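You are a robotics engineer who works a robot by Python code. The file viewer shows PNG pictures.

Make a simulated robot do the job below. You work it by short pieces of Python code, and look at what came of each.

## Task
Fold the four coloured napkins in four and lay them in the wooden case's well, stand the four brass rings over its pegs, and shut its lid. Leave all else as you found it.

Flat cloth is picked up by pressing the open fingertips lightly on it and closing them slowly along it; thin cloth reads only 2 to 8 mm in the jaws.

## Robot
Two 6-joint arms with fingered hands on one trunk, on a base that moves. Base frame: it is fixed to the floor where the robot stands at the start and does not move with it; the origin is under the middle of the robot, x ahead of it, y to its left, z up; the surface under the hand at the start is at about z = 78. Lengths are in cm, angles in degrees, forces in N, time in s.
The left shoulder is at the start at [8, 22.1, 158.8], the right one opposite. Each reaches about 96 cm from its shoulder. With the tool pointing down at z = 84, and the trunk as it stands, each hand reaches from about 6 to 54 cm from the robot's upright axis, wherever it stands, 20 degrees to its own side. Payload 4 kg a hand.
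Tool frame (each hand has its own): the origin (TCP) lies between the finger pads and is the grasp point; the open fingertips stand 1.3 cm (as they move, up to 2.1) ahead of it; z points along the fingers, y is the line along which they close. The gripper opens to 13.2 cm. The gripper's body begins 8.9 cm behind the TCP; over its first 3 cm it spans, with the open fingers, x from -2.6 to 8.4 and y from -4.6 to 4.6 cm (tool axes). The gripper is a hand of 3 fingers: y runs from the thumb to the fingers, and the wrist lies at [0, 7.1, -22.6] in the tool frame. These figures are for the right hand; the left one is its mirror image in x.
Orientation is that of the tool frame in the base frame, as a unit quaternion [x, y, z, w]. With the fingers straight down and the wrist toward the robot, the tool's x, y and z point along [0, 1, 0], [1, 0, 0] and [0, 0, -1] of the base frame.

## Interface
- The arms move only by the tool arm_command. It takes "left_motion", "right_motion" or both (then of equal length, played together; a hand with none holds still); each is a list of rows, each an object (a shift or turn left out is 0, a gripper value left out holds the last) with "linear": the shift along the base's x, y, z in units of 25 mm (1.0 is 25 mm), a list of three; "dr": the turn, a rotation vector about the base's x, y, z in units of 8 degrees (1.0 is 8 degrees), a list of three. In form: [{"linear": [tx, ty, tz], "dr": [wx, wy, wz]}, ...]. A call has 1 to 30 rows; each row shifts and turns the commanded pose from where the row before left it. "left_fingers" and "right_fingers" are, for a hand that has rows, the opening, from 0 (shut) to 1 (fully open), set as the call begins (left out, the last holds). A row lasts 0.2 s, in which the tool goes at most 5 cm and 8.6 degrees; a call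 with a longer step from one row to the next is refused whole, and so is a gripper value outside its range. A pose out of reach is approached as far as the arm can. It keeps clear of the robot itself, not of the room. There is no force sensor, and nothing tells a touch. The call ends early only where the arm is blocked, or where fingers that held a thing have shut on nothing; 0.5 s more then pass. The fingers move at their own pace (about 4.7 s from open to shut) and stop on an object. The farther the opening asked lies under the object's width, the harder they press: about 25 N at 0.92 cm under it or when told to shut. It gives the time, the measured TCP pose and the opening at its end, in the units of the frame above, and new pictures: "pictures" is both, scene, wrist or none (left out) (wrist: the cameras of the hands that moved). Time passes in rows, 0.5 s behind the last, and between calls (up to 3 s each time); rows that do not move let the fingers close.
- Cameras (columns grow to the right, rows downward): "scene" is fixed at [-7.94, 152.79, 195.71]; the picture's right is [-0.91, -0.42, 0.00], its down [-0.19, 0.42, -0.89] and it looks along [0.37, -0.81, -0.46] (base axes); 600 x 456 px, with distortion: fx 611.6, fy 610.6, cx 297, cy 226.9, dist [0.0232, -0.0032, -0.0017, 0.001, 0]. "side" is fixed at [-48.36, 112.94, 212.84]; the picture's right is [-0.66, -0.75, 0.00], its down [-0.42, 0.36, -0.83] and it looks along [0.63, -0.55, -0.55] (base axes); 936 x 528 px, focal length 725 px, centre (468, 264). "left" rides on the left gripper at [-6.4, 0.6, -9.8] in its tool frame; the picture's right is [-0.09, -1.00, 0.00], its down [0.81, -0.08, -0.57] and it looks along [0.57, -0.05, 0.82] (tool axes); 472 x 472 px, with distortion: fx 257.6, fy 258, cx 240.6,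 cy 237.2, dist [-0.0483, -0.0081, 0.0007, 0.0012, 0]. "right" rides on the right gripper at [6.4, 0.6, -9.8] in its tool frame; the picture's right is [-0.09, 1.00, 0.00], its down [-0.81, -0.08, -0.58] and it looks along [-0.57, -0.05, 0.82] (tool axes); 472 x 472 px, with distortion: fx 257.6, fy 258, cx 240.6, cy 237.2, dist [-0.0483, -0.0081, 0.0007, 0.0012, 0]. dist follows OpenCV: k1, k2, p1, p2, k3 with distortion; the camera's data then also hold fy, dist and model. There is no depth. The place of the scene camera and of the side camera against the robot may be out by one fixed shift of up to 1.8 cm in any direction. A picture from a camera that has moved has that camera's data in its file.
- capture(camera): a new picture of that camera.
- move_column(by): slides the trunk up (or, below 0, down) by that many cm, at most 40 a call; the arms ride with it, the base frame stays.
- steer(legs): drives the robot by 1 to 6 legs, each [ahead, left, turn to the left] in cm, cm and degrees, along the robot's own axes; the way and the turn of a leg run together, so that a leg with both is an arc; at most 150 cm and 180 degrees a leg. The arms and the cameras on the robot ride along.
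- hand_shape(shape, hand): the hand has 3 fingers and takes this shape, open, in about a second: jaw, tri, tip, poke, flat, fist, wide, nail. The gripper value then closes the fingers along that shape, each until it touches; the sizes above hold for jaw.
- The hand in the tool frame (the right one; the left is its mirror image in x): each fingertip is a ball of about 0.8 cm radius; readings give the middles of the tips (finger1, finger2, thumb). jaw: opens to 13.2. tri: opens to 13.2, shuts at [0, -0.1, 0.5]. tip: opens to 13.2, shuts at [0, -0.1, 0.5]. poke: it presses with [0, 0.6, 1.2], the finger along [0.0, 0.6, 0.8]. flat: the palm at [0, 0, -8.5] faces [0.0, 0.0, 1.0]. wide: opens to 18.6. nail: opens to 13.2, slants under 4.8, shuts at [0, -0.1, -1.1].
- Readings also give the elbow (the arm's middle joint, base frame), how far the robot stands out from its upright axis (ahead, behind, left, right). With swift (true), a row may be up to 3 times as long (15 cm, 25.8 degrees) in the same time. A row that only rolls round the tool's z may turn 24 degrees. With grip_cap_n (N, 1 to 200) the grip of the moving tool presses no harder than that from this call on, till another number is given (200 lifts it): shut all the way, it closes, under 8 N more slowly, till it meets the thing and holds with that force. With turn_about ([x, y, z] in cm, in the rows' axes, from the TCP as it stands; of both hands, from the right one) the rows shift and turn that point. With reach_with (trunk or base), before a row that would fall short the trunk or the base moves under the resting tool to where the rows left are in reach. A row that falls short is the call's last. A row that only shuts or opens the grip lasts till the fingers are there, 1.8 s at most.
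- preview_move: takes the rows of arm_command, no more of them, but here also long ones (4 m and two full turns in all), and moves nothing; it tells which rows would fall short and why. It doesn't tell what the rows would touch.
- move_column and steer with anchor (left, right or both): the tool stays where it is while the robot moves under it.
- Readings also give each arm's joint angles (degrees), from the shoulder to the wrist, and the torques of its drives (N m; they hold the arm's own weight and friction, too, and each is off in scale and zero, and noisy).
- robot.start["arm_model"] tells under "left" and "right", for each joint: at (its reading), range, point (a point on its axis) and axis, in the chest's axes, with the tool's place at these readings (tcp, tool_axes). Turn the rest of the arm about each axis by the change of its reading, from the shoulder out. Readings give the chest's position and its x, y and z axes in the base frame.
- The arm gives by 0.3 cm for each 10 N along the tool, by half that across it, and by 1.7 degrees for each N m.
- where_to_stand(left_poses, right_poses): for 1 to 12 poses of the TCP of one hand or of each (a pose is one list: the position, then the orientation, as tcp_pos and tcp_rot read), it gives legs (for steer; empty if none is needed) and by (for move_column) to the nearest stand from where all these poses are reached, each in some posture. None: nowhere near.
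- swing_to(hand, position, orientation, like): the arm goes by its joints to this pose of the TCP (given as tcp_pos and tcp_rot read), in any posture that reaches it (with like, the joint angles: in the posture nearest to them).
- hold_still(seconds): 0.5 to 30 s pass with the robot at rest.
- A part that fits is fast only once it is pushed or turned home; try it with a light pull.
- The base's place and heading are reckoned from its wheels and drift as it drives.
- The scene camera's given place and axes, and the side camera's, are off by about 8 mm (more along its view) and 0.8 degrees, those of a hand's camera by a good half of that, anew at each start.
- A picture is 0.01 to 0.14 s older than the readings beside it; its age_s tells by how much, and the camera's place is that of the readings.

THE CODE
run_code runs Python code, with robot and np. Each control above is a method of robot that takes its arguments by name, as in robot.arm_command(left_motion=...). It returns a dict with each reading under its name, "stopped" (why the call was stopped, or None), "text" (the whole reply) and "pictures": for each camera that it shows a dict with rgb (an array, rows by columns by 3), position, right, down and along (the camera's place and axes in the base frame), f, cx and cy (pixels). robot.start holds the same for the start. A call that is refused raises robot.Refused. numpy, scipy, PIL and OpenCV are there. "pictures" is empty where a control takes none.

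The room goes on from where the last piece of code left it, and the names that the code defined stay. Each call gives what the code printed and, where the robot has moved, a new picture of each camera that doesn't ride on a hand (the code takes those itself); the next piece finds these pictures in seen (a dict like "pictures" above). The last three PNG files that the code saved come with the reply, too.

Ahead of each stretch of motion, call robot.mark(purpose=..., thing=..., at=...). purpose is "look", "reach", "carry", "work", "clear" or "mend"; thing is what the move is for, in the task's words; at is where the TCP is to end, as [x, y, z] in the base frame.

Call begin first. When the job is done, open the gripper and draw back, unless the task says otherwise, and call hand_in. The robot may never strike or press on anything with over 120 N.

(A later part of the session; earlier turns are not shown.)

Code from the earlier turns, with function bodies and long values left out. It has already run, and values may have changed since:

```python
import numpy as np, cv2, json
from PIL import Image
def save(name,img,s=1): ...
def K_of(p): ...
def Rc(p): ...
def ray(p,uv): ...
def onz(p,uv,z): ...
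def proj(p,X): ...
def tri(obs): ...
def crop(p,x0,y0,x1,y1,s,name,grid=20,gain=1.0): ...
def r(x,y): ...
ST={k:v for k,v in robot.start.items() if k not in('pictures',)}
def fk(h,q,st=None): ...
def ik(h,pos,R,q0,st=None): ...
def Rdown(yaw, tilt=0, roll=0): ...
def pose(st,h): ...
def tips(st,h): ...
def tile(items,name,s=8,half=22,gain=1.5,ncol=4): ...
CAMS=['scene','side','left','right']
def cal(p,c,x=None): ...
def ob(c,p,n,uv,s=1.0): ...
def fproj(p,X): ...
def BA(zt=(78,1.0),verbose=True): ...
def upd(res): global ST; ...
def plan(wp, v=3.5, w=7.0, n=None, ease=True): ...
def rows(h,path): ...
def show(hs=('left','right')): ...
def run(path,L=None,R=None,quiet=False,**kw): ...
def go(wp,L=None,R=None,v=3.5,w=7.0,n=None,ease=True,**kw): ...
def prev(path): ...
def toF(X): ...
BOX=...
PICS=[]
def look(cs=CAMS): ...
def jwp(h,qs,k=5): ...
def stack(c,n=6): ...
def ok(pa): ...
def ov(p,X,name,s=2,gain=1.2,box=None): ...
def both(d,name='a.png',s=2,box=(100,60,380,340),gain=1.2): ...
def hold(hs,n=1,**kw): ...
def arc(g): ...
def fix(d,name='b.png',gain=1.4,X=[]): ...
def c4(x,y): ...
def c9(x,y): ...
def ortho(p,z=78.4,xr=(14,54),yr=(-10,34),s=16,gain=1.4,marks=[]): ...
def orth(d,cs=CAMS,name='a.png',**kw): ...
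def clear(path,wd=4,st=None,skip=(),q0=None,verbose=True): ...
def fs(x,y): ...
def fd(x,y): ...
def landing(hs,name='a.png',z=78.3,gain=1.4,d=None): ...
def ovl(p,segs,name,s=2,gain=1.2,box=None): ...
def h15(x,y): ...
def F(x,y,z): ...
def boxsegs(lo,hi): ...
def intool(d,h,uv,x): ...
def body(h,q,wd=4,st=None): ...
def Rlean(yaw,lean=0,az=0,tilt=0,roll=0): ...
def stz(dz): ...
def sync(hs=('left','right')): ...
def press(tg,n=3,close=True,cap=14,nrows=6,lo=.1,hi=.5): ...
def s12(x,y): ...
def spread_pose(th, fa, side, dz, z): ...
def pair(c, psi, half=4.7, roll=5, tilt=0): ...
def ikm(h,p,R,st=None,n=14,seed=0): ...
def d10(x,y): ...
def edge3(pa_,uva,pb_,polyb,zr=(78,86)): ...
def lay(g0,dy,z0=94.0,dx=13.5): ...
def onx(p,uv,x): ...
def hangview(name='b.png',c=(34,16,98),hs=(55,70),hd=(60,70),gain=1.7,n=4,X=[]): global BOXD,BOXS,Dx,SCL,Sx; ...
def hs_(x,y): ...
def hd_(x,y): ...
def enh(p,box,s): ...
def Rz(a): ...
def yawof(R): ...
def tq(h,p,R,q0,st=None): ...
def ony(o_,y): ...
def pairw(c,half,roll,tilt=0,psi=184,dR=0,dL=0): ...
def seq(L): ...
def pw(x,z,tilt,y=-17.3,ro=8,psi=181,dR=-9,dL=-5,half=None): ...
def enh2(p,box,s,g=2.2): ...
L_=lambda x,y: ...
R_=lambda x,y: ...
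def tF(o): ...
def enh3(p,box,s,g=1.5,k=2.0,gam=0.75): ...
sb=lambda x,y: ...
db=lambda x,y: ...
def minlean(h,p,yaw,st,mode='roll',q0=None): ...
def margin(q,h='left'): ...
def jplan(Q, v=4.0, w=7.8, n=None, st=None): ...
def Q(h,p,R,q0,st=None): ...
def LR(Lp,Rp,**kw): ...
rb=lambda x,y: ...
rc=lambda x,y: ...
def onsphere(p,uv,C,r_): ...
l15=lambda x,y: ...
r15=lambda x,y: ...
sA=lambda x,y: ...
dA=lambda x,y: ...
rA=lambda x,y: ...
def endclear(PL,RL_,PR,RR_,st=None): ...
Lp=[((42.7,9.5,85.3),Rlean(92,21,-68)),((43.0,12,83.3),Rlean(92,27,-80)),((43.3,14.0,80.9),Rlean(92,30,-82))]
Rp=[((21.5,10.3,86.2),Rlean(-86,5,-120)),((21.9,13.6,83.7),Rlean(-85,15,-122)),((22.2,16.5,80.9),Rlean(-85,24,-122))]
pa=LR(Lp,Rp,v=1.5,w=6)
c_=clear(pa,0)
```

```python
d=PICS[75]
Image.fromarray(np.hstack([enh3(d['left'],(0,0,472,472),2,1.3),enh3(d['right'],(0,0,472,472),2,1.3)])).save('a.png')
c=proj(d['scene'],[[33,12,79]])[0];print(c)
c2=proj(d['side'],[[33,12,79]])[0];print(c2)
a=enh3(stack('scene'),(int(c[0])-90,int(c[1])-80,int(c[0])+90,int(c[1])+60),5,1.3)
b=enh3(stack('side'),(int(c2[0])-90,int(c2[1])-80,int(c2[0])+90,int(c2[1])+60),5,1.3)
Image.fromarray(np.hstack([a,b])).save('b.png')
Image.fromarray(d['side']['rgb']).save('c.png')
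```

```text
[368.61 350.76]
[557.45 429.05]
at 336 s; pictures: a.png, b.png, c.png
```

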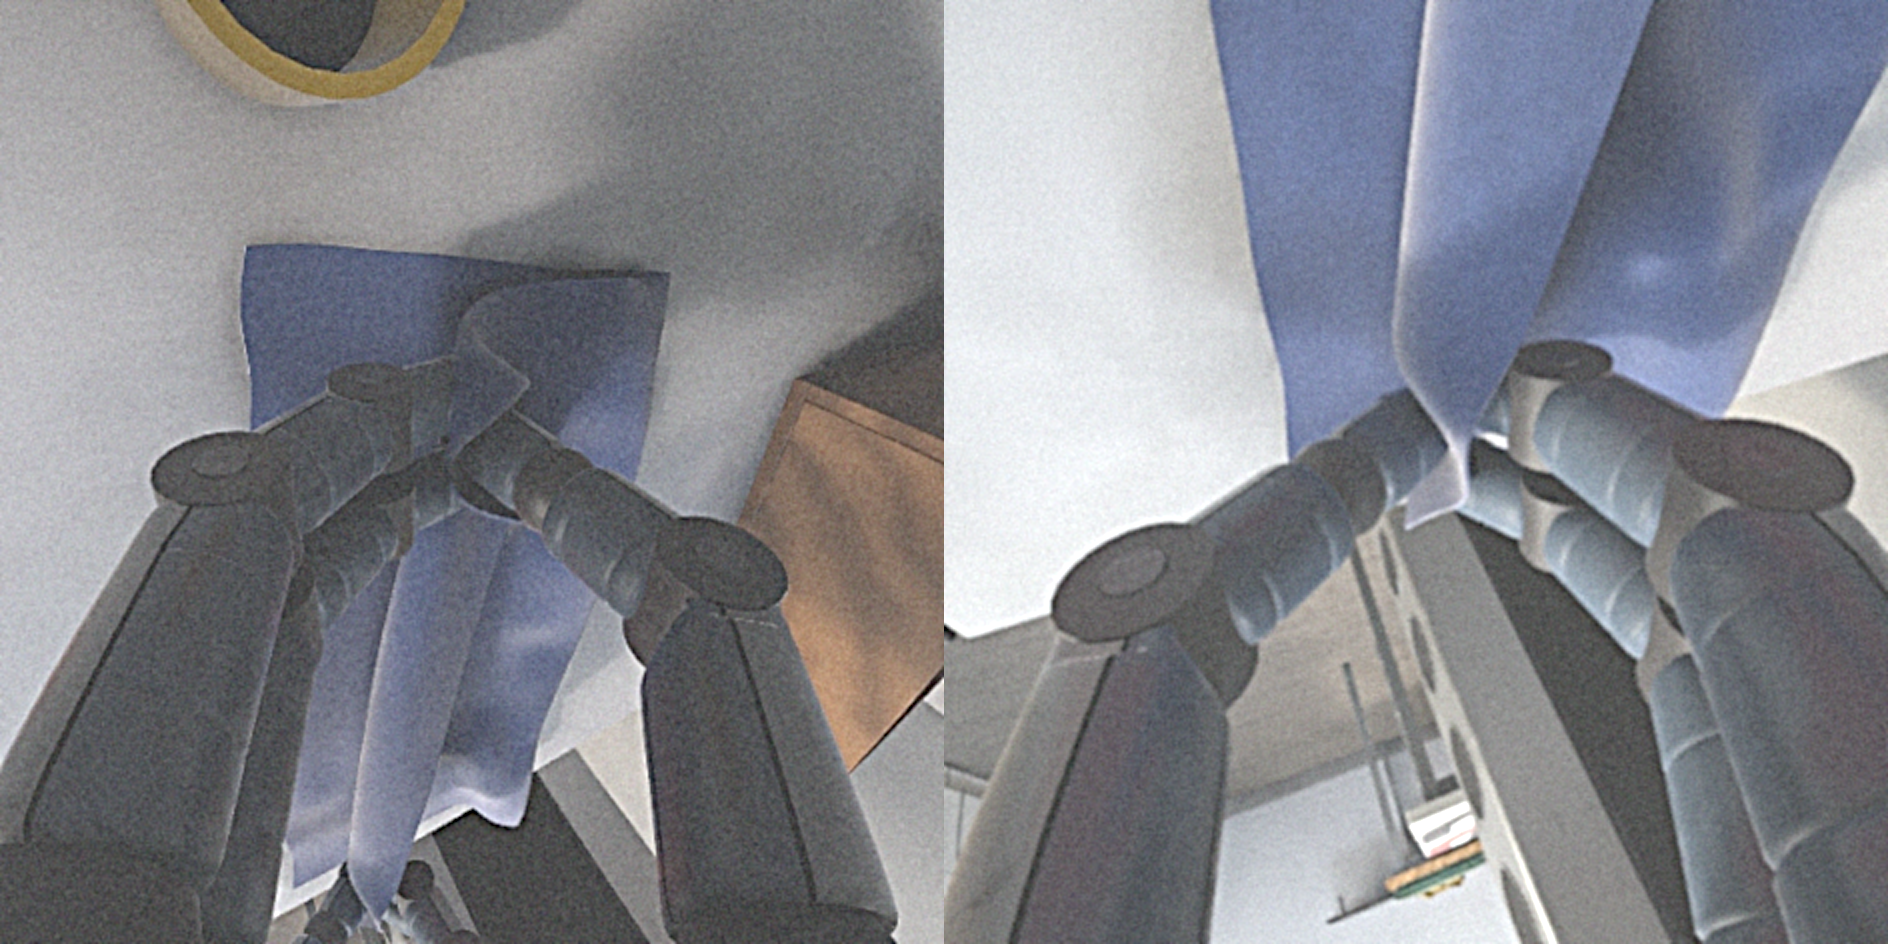

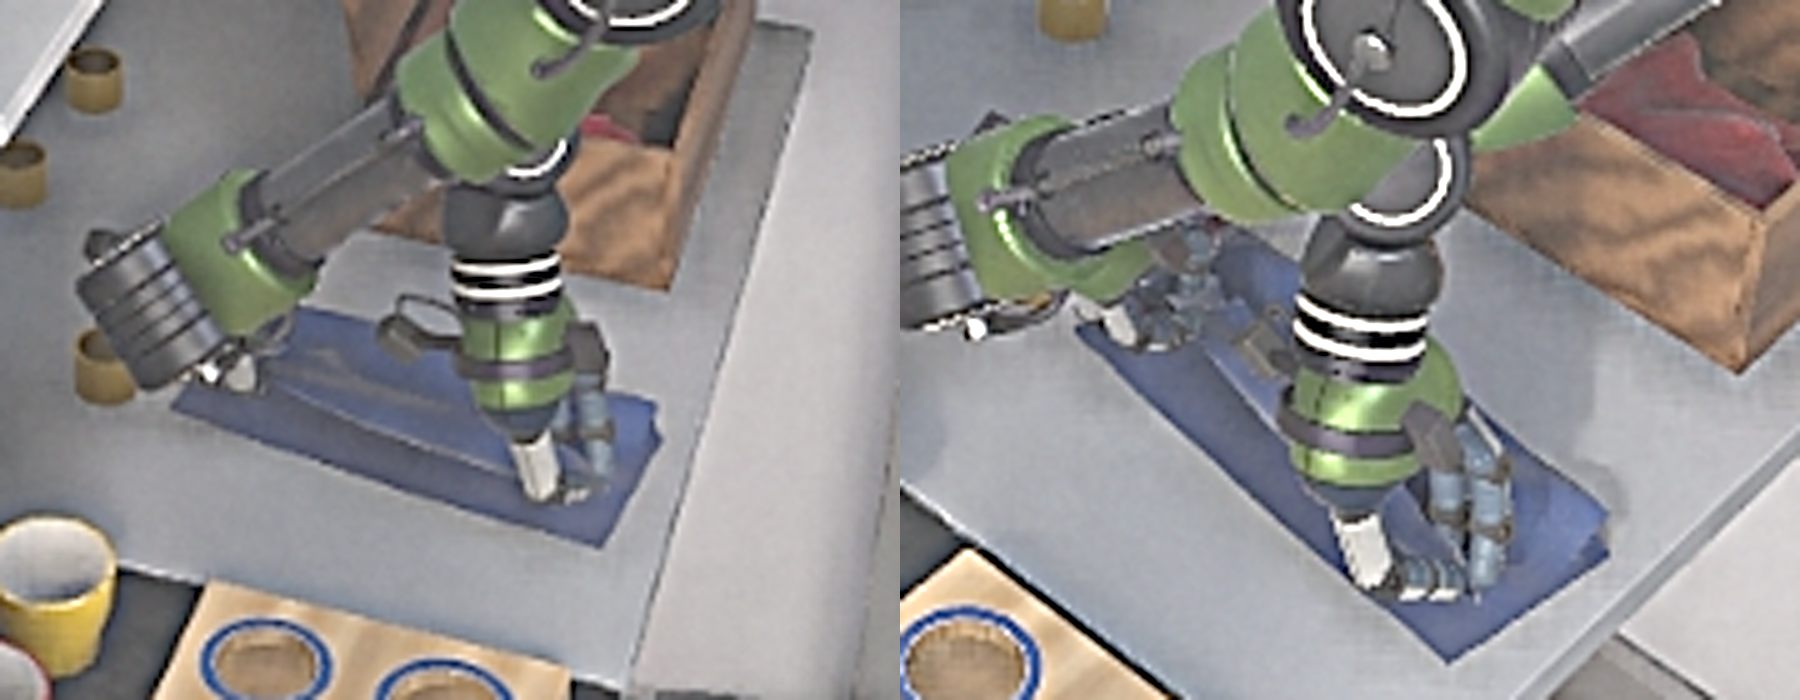

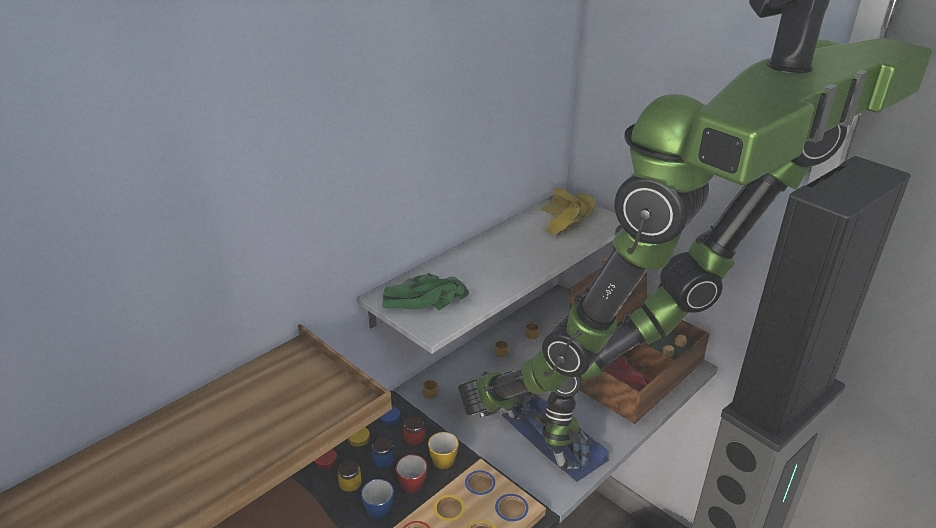

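```python
pl=stack('left',10);pr=stack('right',10)
a=enh3(pl,(150,110,350,310),5,2.0,k=2.2);b=enh3(pr,(170,110,370,310),5,1.2,k=2.2)
Image.fromarray(np.hstack([a,b])).save('a.png')
a=enh3(pl,(120,330,280,472),6,1.6,k=2.2)
Image.fromarray(a).save('b.png')
print(tips(ST,'left'),tips(ST,'right'))
print(proj(cal(pl,'left'),tips(ST,'left')),proj(cal(pl,'left'),tips(ST,'right')),proj(cal(pr,'right'),tips(ST,'right')))
print(pl['position'],pr['position'])
print(ST['left_fingertips'],ST['right_fingertips'])
```

```text
[[44.52 14.2  80.24]
 [42.07 14.06 80.01]
 [43.37 13.4  80.83]] [[23.25 16.07 80.16]
 [21.02 15.8  80.86]
 [22.11 17.   80.35]]
[[231.65 193.38]
 [227.18 237.98]
 [250.63 220.27]] [[188.93 429.77]
 [194.75 446.4 ]
 [179.58 442.6 ]] [[253.07 186.71]
 [261.06 236.93]
 [231.17 216.63]]
[48.91 19.75 89.37] [30.66 19.63 88.53]
[[-1.23, 0.41, 0.59], [1.23, 0.45, 0.69], [-0.07, -0.55, 0.39]] [[1.15, 0.4, 0.73], [-1.19, 0.6, 0.67], [0.04, -0.56, 0.5]]
at 336 s; pictures: a.png, b.png
```

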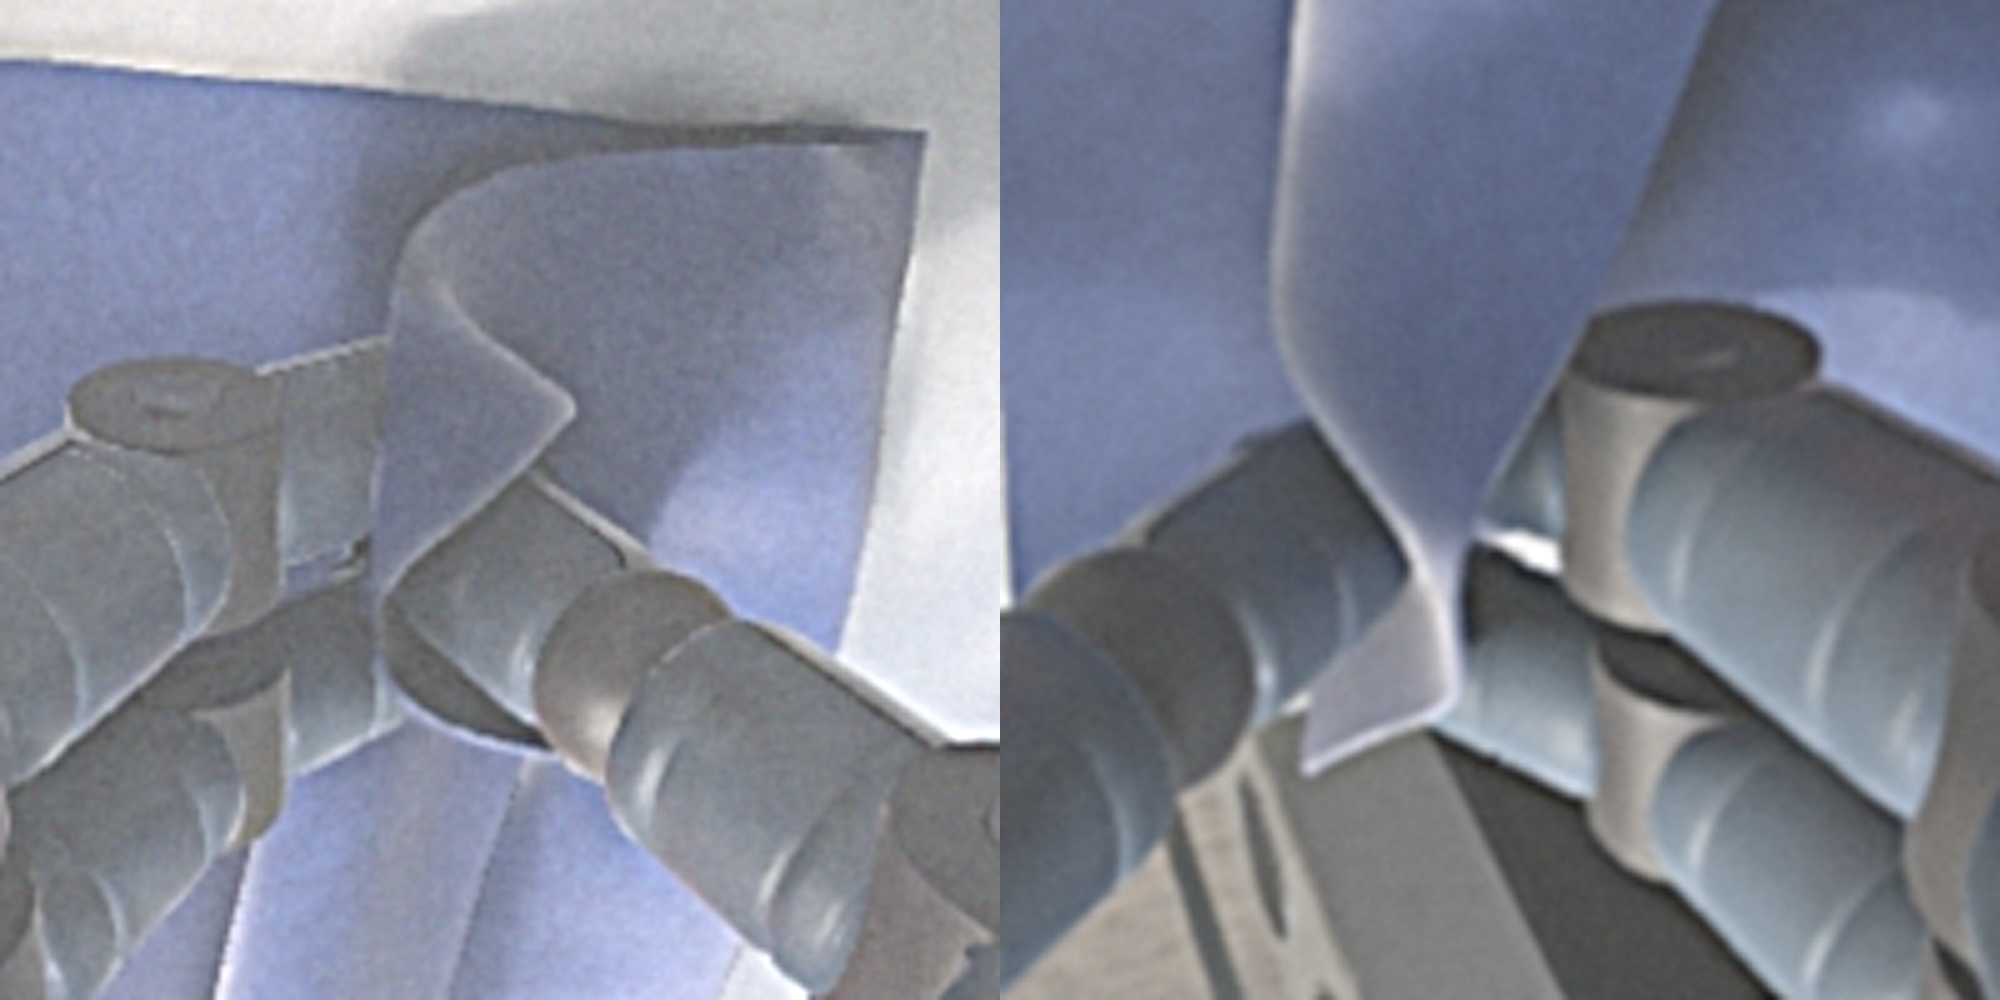

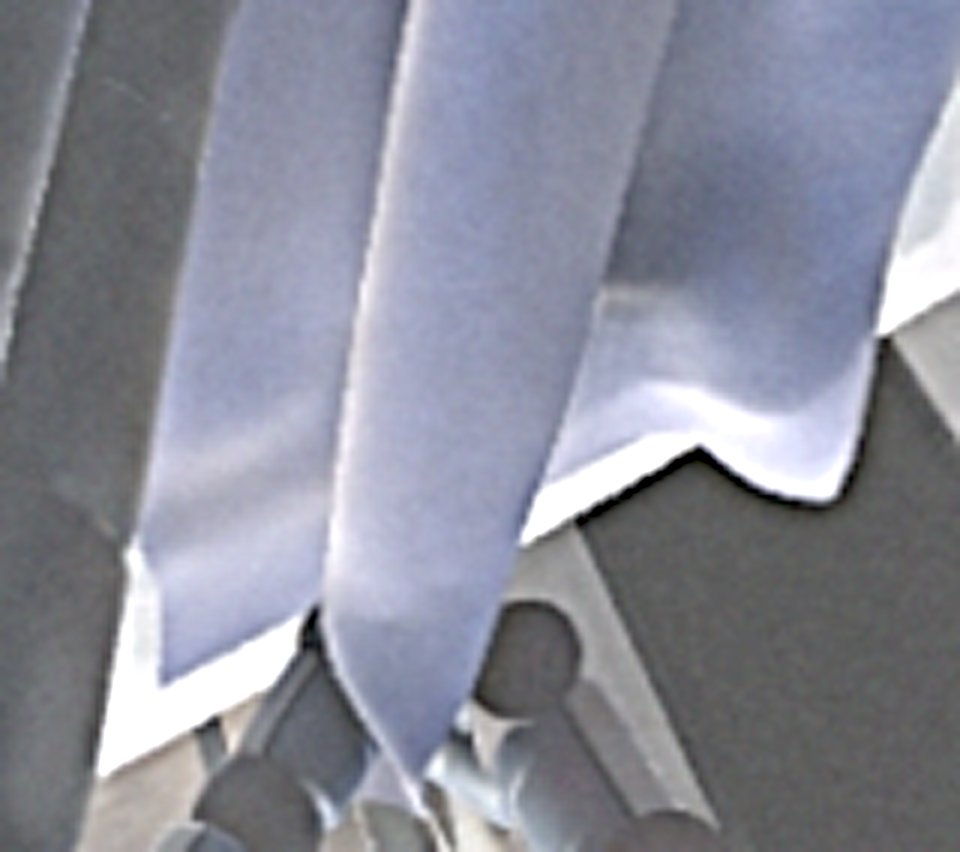

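```python
L_=cal(pl,'left');R_=cal(pr,'right')
Image.fromarray(np.hstack([crop_ for crop_ in [enh3(pl,(140,230,300,472),4,1.7,k=2.2),enh3(pr,(200,0,380,242),4,1.2,k=2.2)]])).save('a.png')
for z in (80,81,82):
    print('z',z)
    print(' L free',[onz(L_,uv,z).round(1) for uv in [(256,262),(240,310),(231,330),(219,380),(207,420)]])
    print(' R free',[onz(R_,uv,z).round(1) for uv in [(353,0),(333,55),(312,110),(287,174),(268,210)]])
    print(' L roll',[onz(L_,uv,z).round(1) for uv in [(200,280),(193,310),(188,330),(180,380),(174,425)]])
    print(' R roll',[onz(R_,uv,z).round(1) for uv in [(240,0),(234,55),(229,110),(225,165)]])
```

```text
z 80
 L free [array([40., 12., 80.]), array([36.4, 12.6, 80. ]), array([34.7, 13.1, 80. ]), array([29. , 13.5, 80. ]), array([22.9, 14.3, 80. ])]
 R free [array([28.8, 13.5, 80. ]), array([27.5, 13.8, 80. ]), array([25.9, 14.1, 80. ]), array([23.4, 14.6, 80. ]), array([21.7, 15.2, 80. ])]
 L roll [array([39.8, 15.4, 80. ]), array([37.8, 15.8, 80. ]), array([36.2, 16.1, 80. ]), array([31.4, 16.6, 80. ]), array([25.2, 17.3, 80. ])]
 R roll [array([28.7, 16.7, 80. ]), array([27.6, 16.9, 80. ]), array([26.2, 17. , 80. ]), array([24.3, 17.1, 80. ])]
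z 81
 L free [array([40.9, 12.8, 81. ]), array([37.7, 13.3, 81. ]), array([36.2, 13.8, 81. ]), array([31.1, 14.2, 81. ]), array([25.6, 14.8, 81. ])]
 R free [array([28.9, 14.3, 81. ]), array([27.7, 14.5, 81. ]), array([26.3, 14.8, 81. ]), array([24.2, 15.2, 81. ]), array([22.7, 15.7, 81. ])]
 L roll [array([40.8, 15.9, 81. ]), array([38.9, 16.2, 81. ]), array([37.6, 16.4, 81. ]), array([33.2, 16.9, 81. ]), array([27.7, 17.5, 81. ])]
 R roll [array([28.8, 17.1, 81. ]), array([27.8, 17.2, 81. ]), array([26.6, 17.3, 81. ]), array([25. , 17.4, 81. ])]
z 82
 L free [array([41.9, 13.6, 82. ]), array([39. , 14.1, 82. ]), array([37.7, 14.4, 82. ]), array([33.2, 14.8, 82. ]), array([28.4, 15.4, 82. ])]
 R free [array([29. , 15.1, 82. ]), array([28. , 15.3, 82. ]), array([26.8, 15.5, 82. ]), array([25. , 15.9, 82. ]), array([23.7, 16.3, 82. ])]
 L roll [array([41.7, 16.3, 82. ]), array([40.1, 16.6, 82. ]), array([38.9, 16.8, 82. ]), array([35.1, 17.2, 82. ]), array([30.2, 17.8, 82. ])]
 R roll [array([28.9, 17.5, 82. ]), array([28. , 17.6, 82. ]), array([27. , 17.7, 82. ]), array([25.6, 17.8, 82. ])]
at 336 s; pictures: a.png
```

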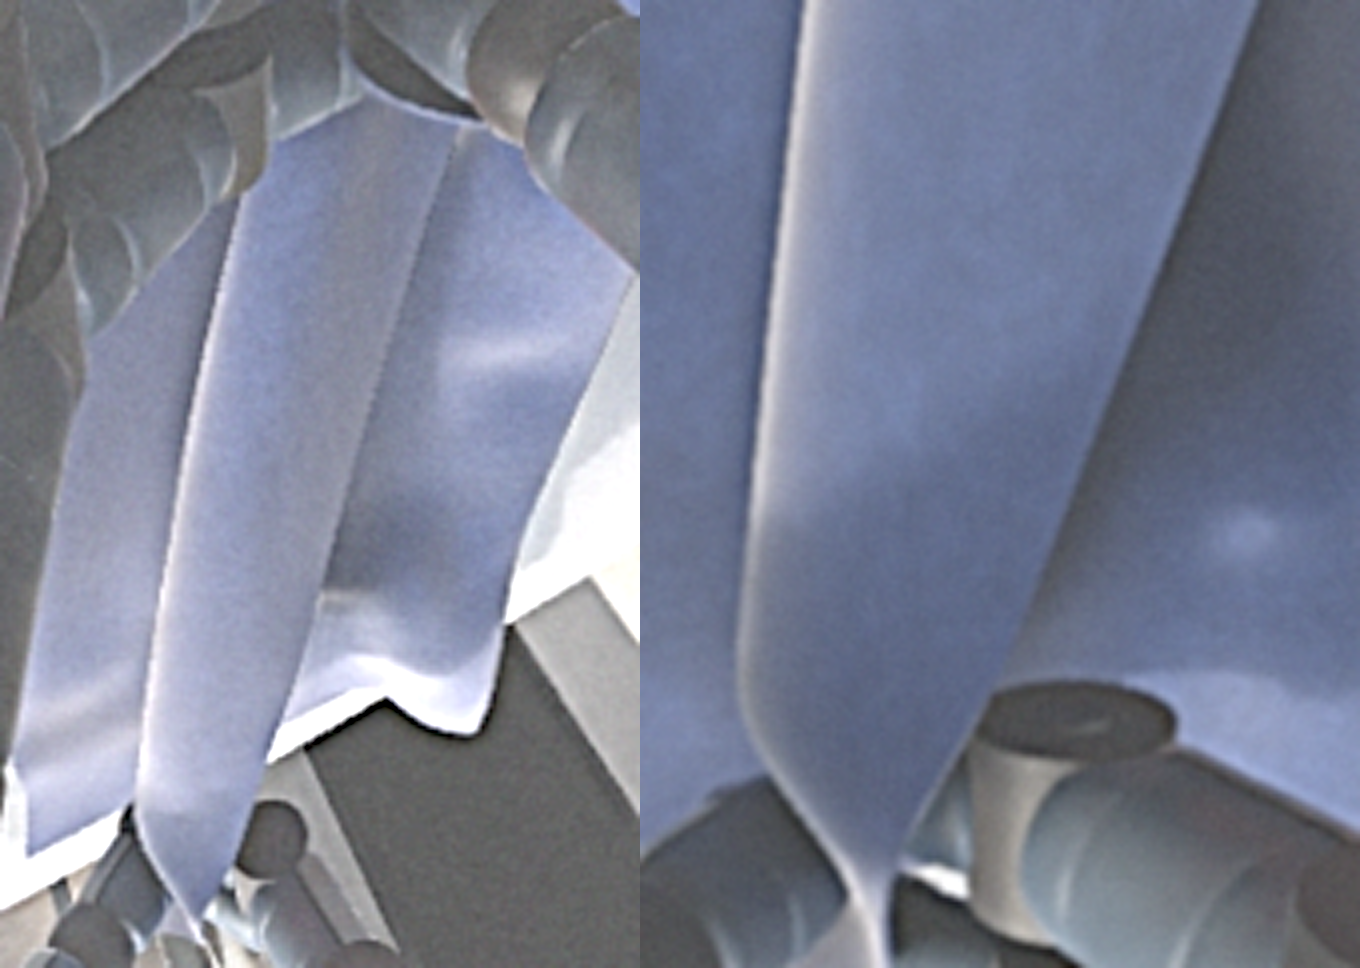

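```python
print(BOX)
Lp=[((43.5,15.6,81.3),Rlean(91,30,-82)),((43.7,17.2,80.9),Rlean(90,32,-84))]
Rp=[((22.2,17.7,81.3),Rlean(-86,24,-120)),((22.2,18.9,80.8),Rlean(-88,26,-118))]
pa=LR(Lp,Rp,n=4)
m=clear(pa,wd=0.5);print(m,ok(pa))
```

```text
{'shelf': ([49.2, -60, 111.1], [80, 37.6, 113.2]), 'tray': ([44, 52, 107], [80, 150, 114]), 'cups': ([18, 31, 78], [75, 90, 86]), 'wall': ([79, -100, 0], [90, 200, 300]), 'lid_lo': ([42, -41.5, 88], [45.3, -7.2, 98]), 'lid_hi': ([44, -41.5, 98], [47.6, -7.2, 108.5]), 'wallL': ([22.1, -8.2, 78], [42, -7.0, 88.6]), 'wallN': ([22.1, -41.2, 78], [23.4, -7, 88.6]), 'wallF': ([41, -41.2, 78], [42.1, -7, 88.6]), 'wallR': ([22.1, -41.2, 78], [42.1, -39.9, 88.6]), 'div': ([22.1, -27, 78], [42, -26, 86.4])}
left 4 rows ikerr 0.36 qend [ 20.  25.   0.  12.  65. -86.  31.] maxdq 13.0 {}
right 4 rows ikerr 0.38 qend [-66.  35.   0.  12.  29. -39. 137.] maxdq 13.0 {}
between arms (0.9, 'fore', 'wrist', 1)
0.9 True
at 336 s; pictures: scene, side
```

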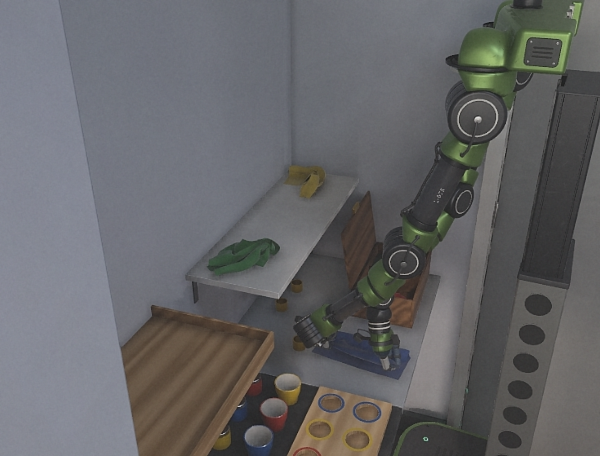

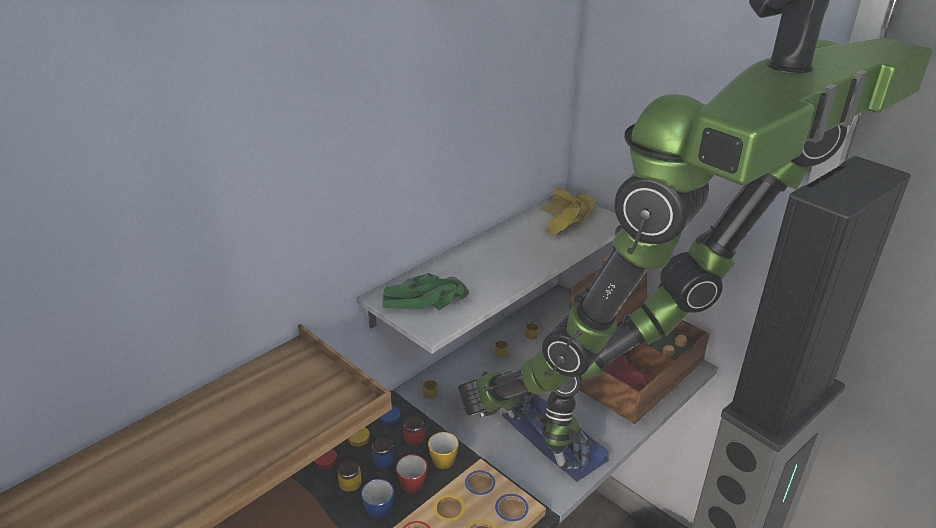

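```python
for (lL,aL,lR,aR) in [(30,-82,24,-122),(28,-80,21,-125),(27,-78,20,-130),(28,-85,20,-120)]:
    Lp=[((43.6,17.1,80.9),Rlean(91,lL,aL))]
    Rp=[((22.2,18.9,80.8),Rlean(-87,lR,aR))]
    pa=LR(Lp,Rp,n=4)
    print((lL,aL,lR,aR));m=clear(pa,wd=0.5);print(m,ok(pa))
```

```text
(30, -82, 24, -122)
left 4 rows ikerr 0.0 qend [ 20.  18.   0.  25.  64. -86.  38.] maxdq 3.0 {}
right 4 rows ikerr 0.0 qend [-65.  32.   0.  18.  32. -41. 134.] maxdq 6.0 {}
between arms (1.5, 'fore', 'wrist', 0)
1.5 True
(28, -80, 21, -125)
left 4 rows ikerr 0.0 qend [ 19.  14.   0.  33.  64. -86.  41.] maxdq 2.0 {}
right 4 rows ikerr 0.0 qend [-65.  25.   0.  31.  31. -44. 136.] maxdq 2.0 {}
between arms (1.6, 'fore', 'wrist', 0)
1.6 True
(27, -78, 20, -130)
left 4 rows ikerr 0.0 qend [ 19.  13.   0.  37.  63. -85.  42.] maxdq 2.0 {}
right 4 rows ikerr 0.0 qend [-64.  23.   0.  34.  33. -44. 134.] maxdq 2.0 {}
between arms (1.6, 'fore', 'wrist', 0)
1.6 True
(28, -85, 20, -120)
left 4 rows ikerr 0.0 qend [ 19.  17.   0.  29.  63. -86.  42.] maxdq 3.0 {}
right 4 rows ikerr 0.0 qend [-66.  23.   0.  34.  28. -44. 138.] maxdq 2.0 {}
between arms (1.6, 'fore', 'wrist', 0)
1.6 True
at 336 s; pictures: scene, side
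```

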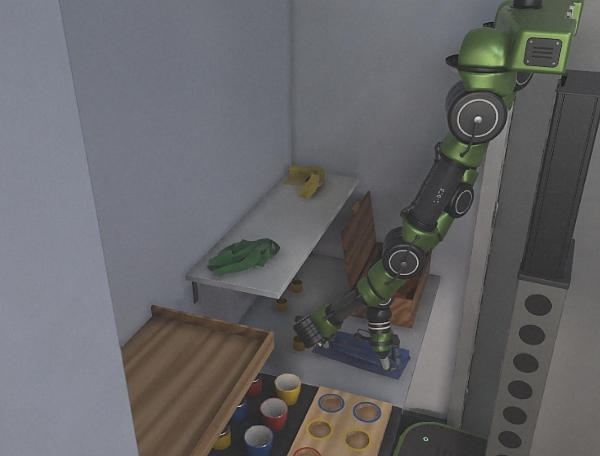

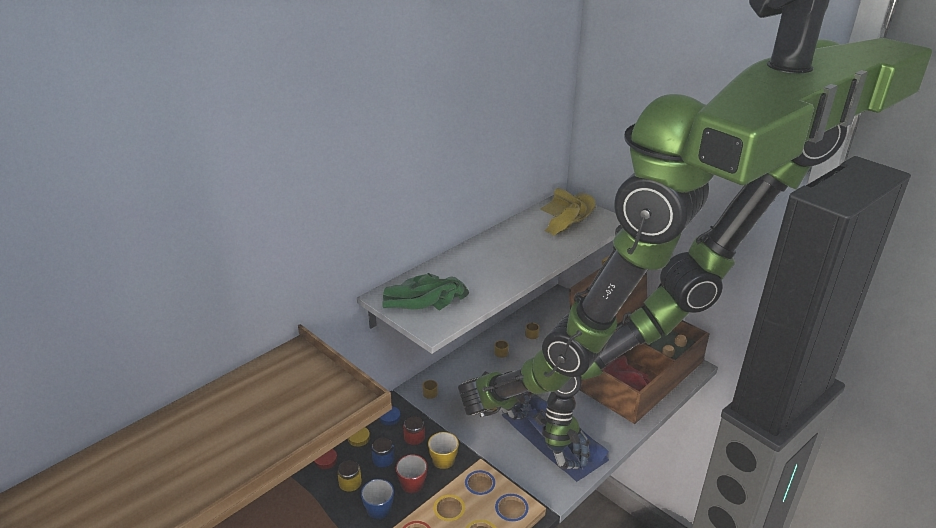

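```python
robot.mark(purpose='work',thing='blue napkin: first fold',at=[43.6,17.1,80.9])
pa=LR([((43.7,17.1,80.9),Rlean(91,29,-81))],[((22.2,18.8,80.8),Rlean(-87,22,-124))],n=4)
if clear(pa,wd=0.5)>1 and ok(pa): run(pa)
d=look()
Image.fromarray(np.hstack([enh3(d['left'],(0,0,472,472),2,1.4),enh3(d['right'],(0,0,472,472),2,1.2)])).save('a.png')
orth(d,['scene','side'],'b.png',xr=(14,54),yr=(-4,30),s=20)
```

```text
left 4 rows ikerr 0.0 qend [ 19.  16.   0.  29.  64. -86.  39.] maxdq 3.0 {}
right 4 rows ikerr 0.0 qend [-65.  26.   0.  29.  31. -44. 136.] maxdq 3.0 {}
between arms (1.6, 'fore', 'wrist', 0)
left pos [43.62 17.09 80.87] err [-0.08 -0.01 -0.03] rot err [-0.06  0.21  0.36] w 0.0 q [19.5, 15.4, 0.0, 31.1, 64.2, -86.3, 40.3] tq [0.77, 11.74, 0.71, 5.23, 0.44, -0.42, 0.12]
right pos [22.24 18.87 80.93] err [0.04 0.07 0.13] rot err [ 0.39  0.25 -0.05] w 0.0 q [-64.5, 24.7, 0.0, 31.3, 30.8, -44.8, 136.2] tq [1.03, 11.05, -0.61, 6.35, 0.54, 0.06, 0.03]
t 337.5 stopped None chest [0.26, 0.18, 158.75]
pic set 76
at 338 s; pictures: scene, side, a.png, b.png
```

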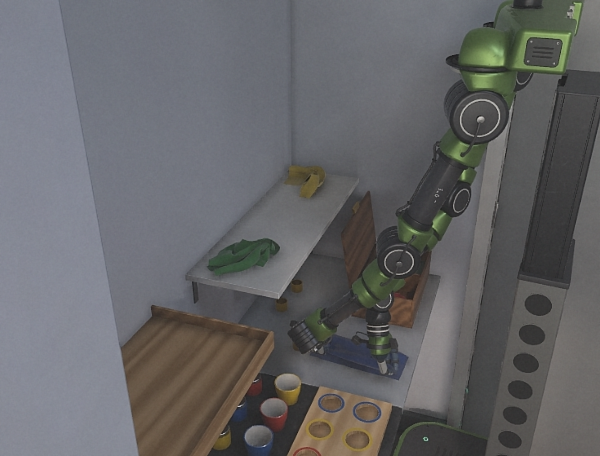

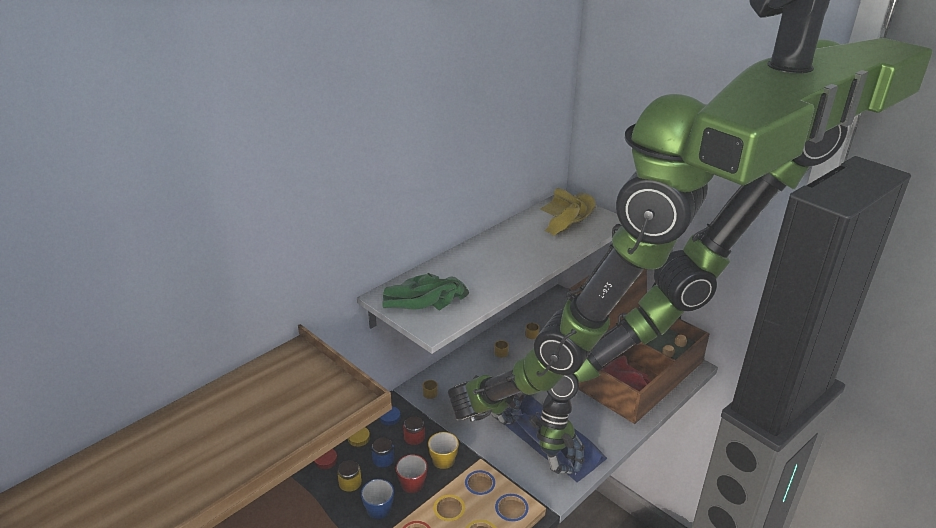

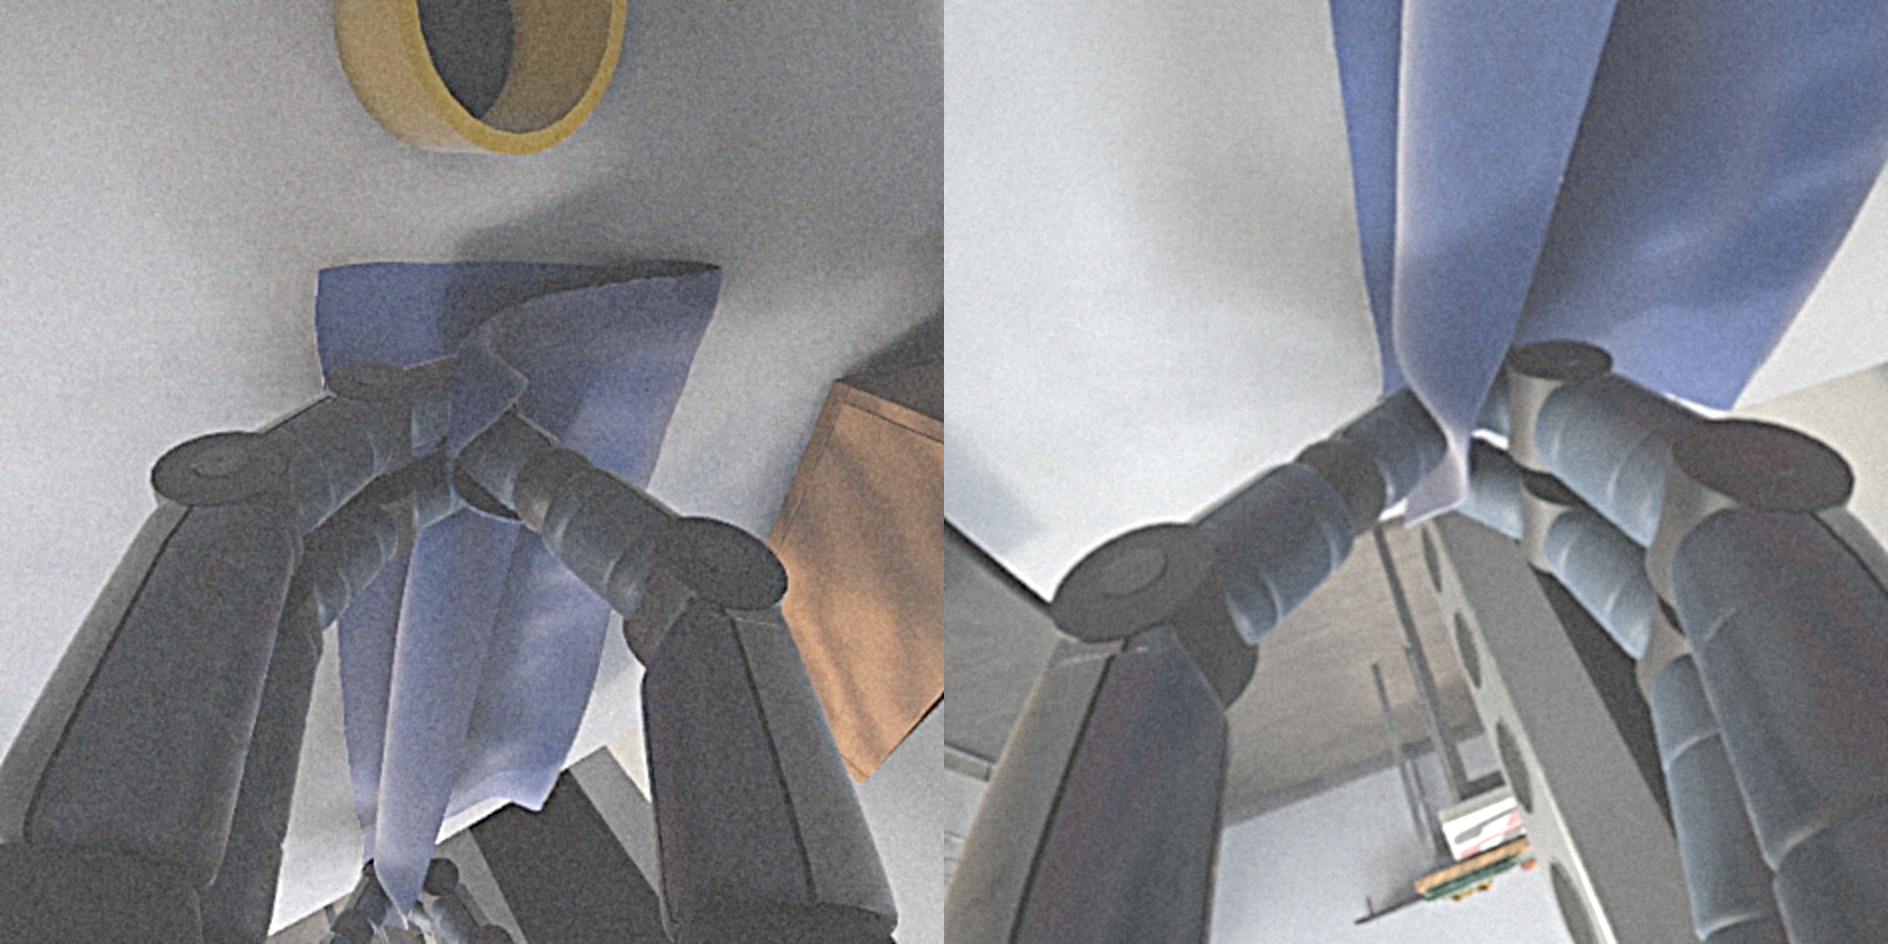

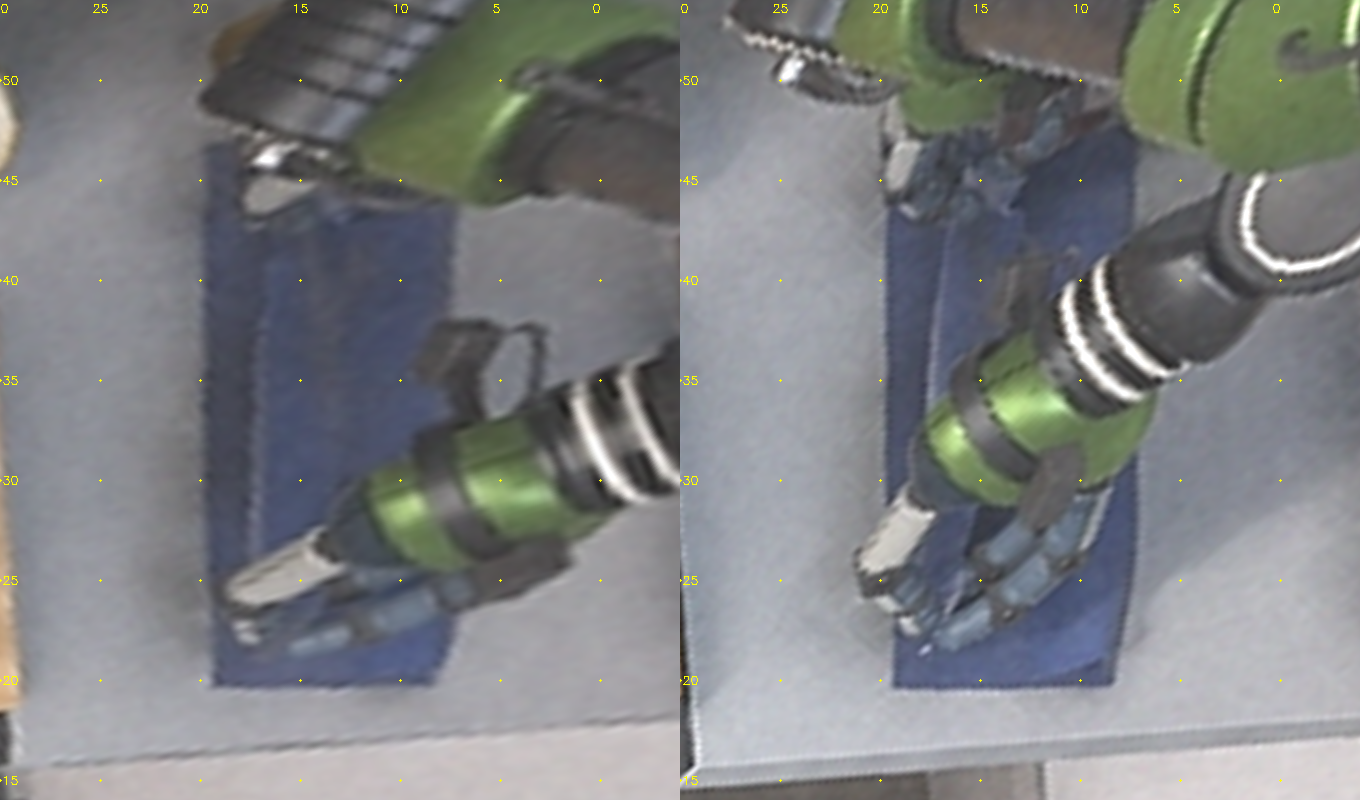

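```python
ps=stack('scene',16);pd=stack('side',16);pl=stack('left',6);pr=stack('right',6)
L_=cal(pl,'left');R_=cal(pr,'right');S_=cal(ps,'scene');D_=cal(pd,'side')
def ov3(p,pc,box,s,g,XX):
    im=enh3(p,box,s,g,k=2.5).copy()
    for X,col in XX:
        for m in proj(pc,X):
            cv2.circle(im,(int((m[0]-box[0]+.5)*s),int((m[1]-box[1]+.5)*s)),2,col,-1)
    return im
fre=[(252,275),(243,320),(236,360),(226,390)];rol=[(205,280),(200,320),(194,370),(190,410)]
XX=[(np.array([onz(L_,uv,z) for uv in fre[:3]]),c) for z,c in((80,(255,0,0)),(81,(0,255,0)),(82,(255,255,0)))]
XX+=[(np.array([onz(L_,uv,z) for uv in rol[:3]]),c) for z,c in((79.5,(255,0,255)),(80.5,(0,255,255)))]
for X,c in XX: print(X.round(1).tolist())
a=ov3(ps,S_,(305,320,415,390),9,1.6,[]);b=ov3(ps,S_,(305,320,415,390),9,1.6,XX)
Image.fromarray(np.hstack([a,b])).save('a.png')
a=ov3(pd,D_,(495,390,605,490),9,1.4,[]);b=ov3(pd,D_,(495,390,605,490),9,1.4,XX)
Image.fromarray(np.hstack([a,b])).save('b.png')
```

```text
[[39.6, 15.3, 80.0], [35.9, 15.5, 80.0], [31.6, 15.6, 80.0]]
[[40.6, 16.1, 81.0], [37.3, 16.2, 81.0], [33.4, 16.3, 81.0]]
[[41.6, 16.8, 82.0], [38.7, 16.9, 82.0], [35.3, 17.0, 82.0]]
[[39.7, 18.0, 79.5], [36.7, 18.3, 79.5], [31.7, 18.7, 79.5]]
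[[40.7, 18.5, 80.5], [37.9, 18.7, 80.5], [33.5, 19.0, 80.5]]
at 338 s; pictures: a.png, b.png
```

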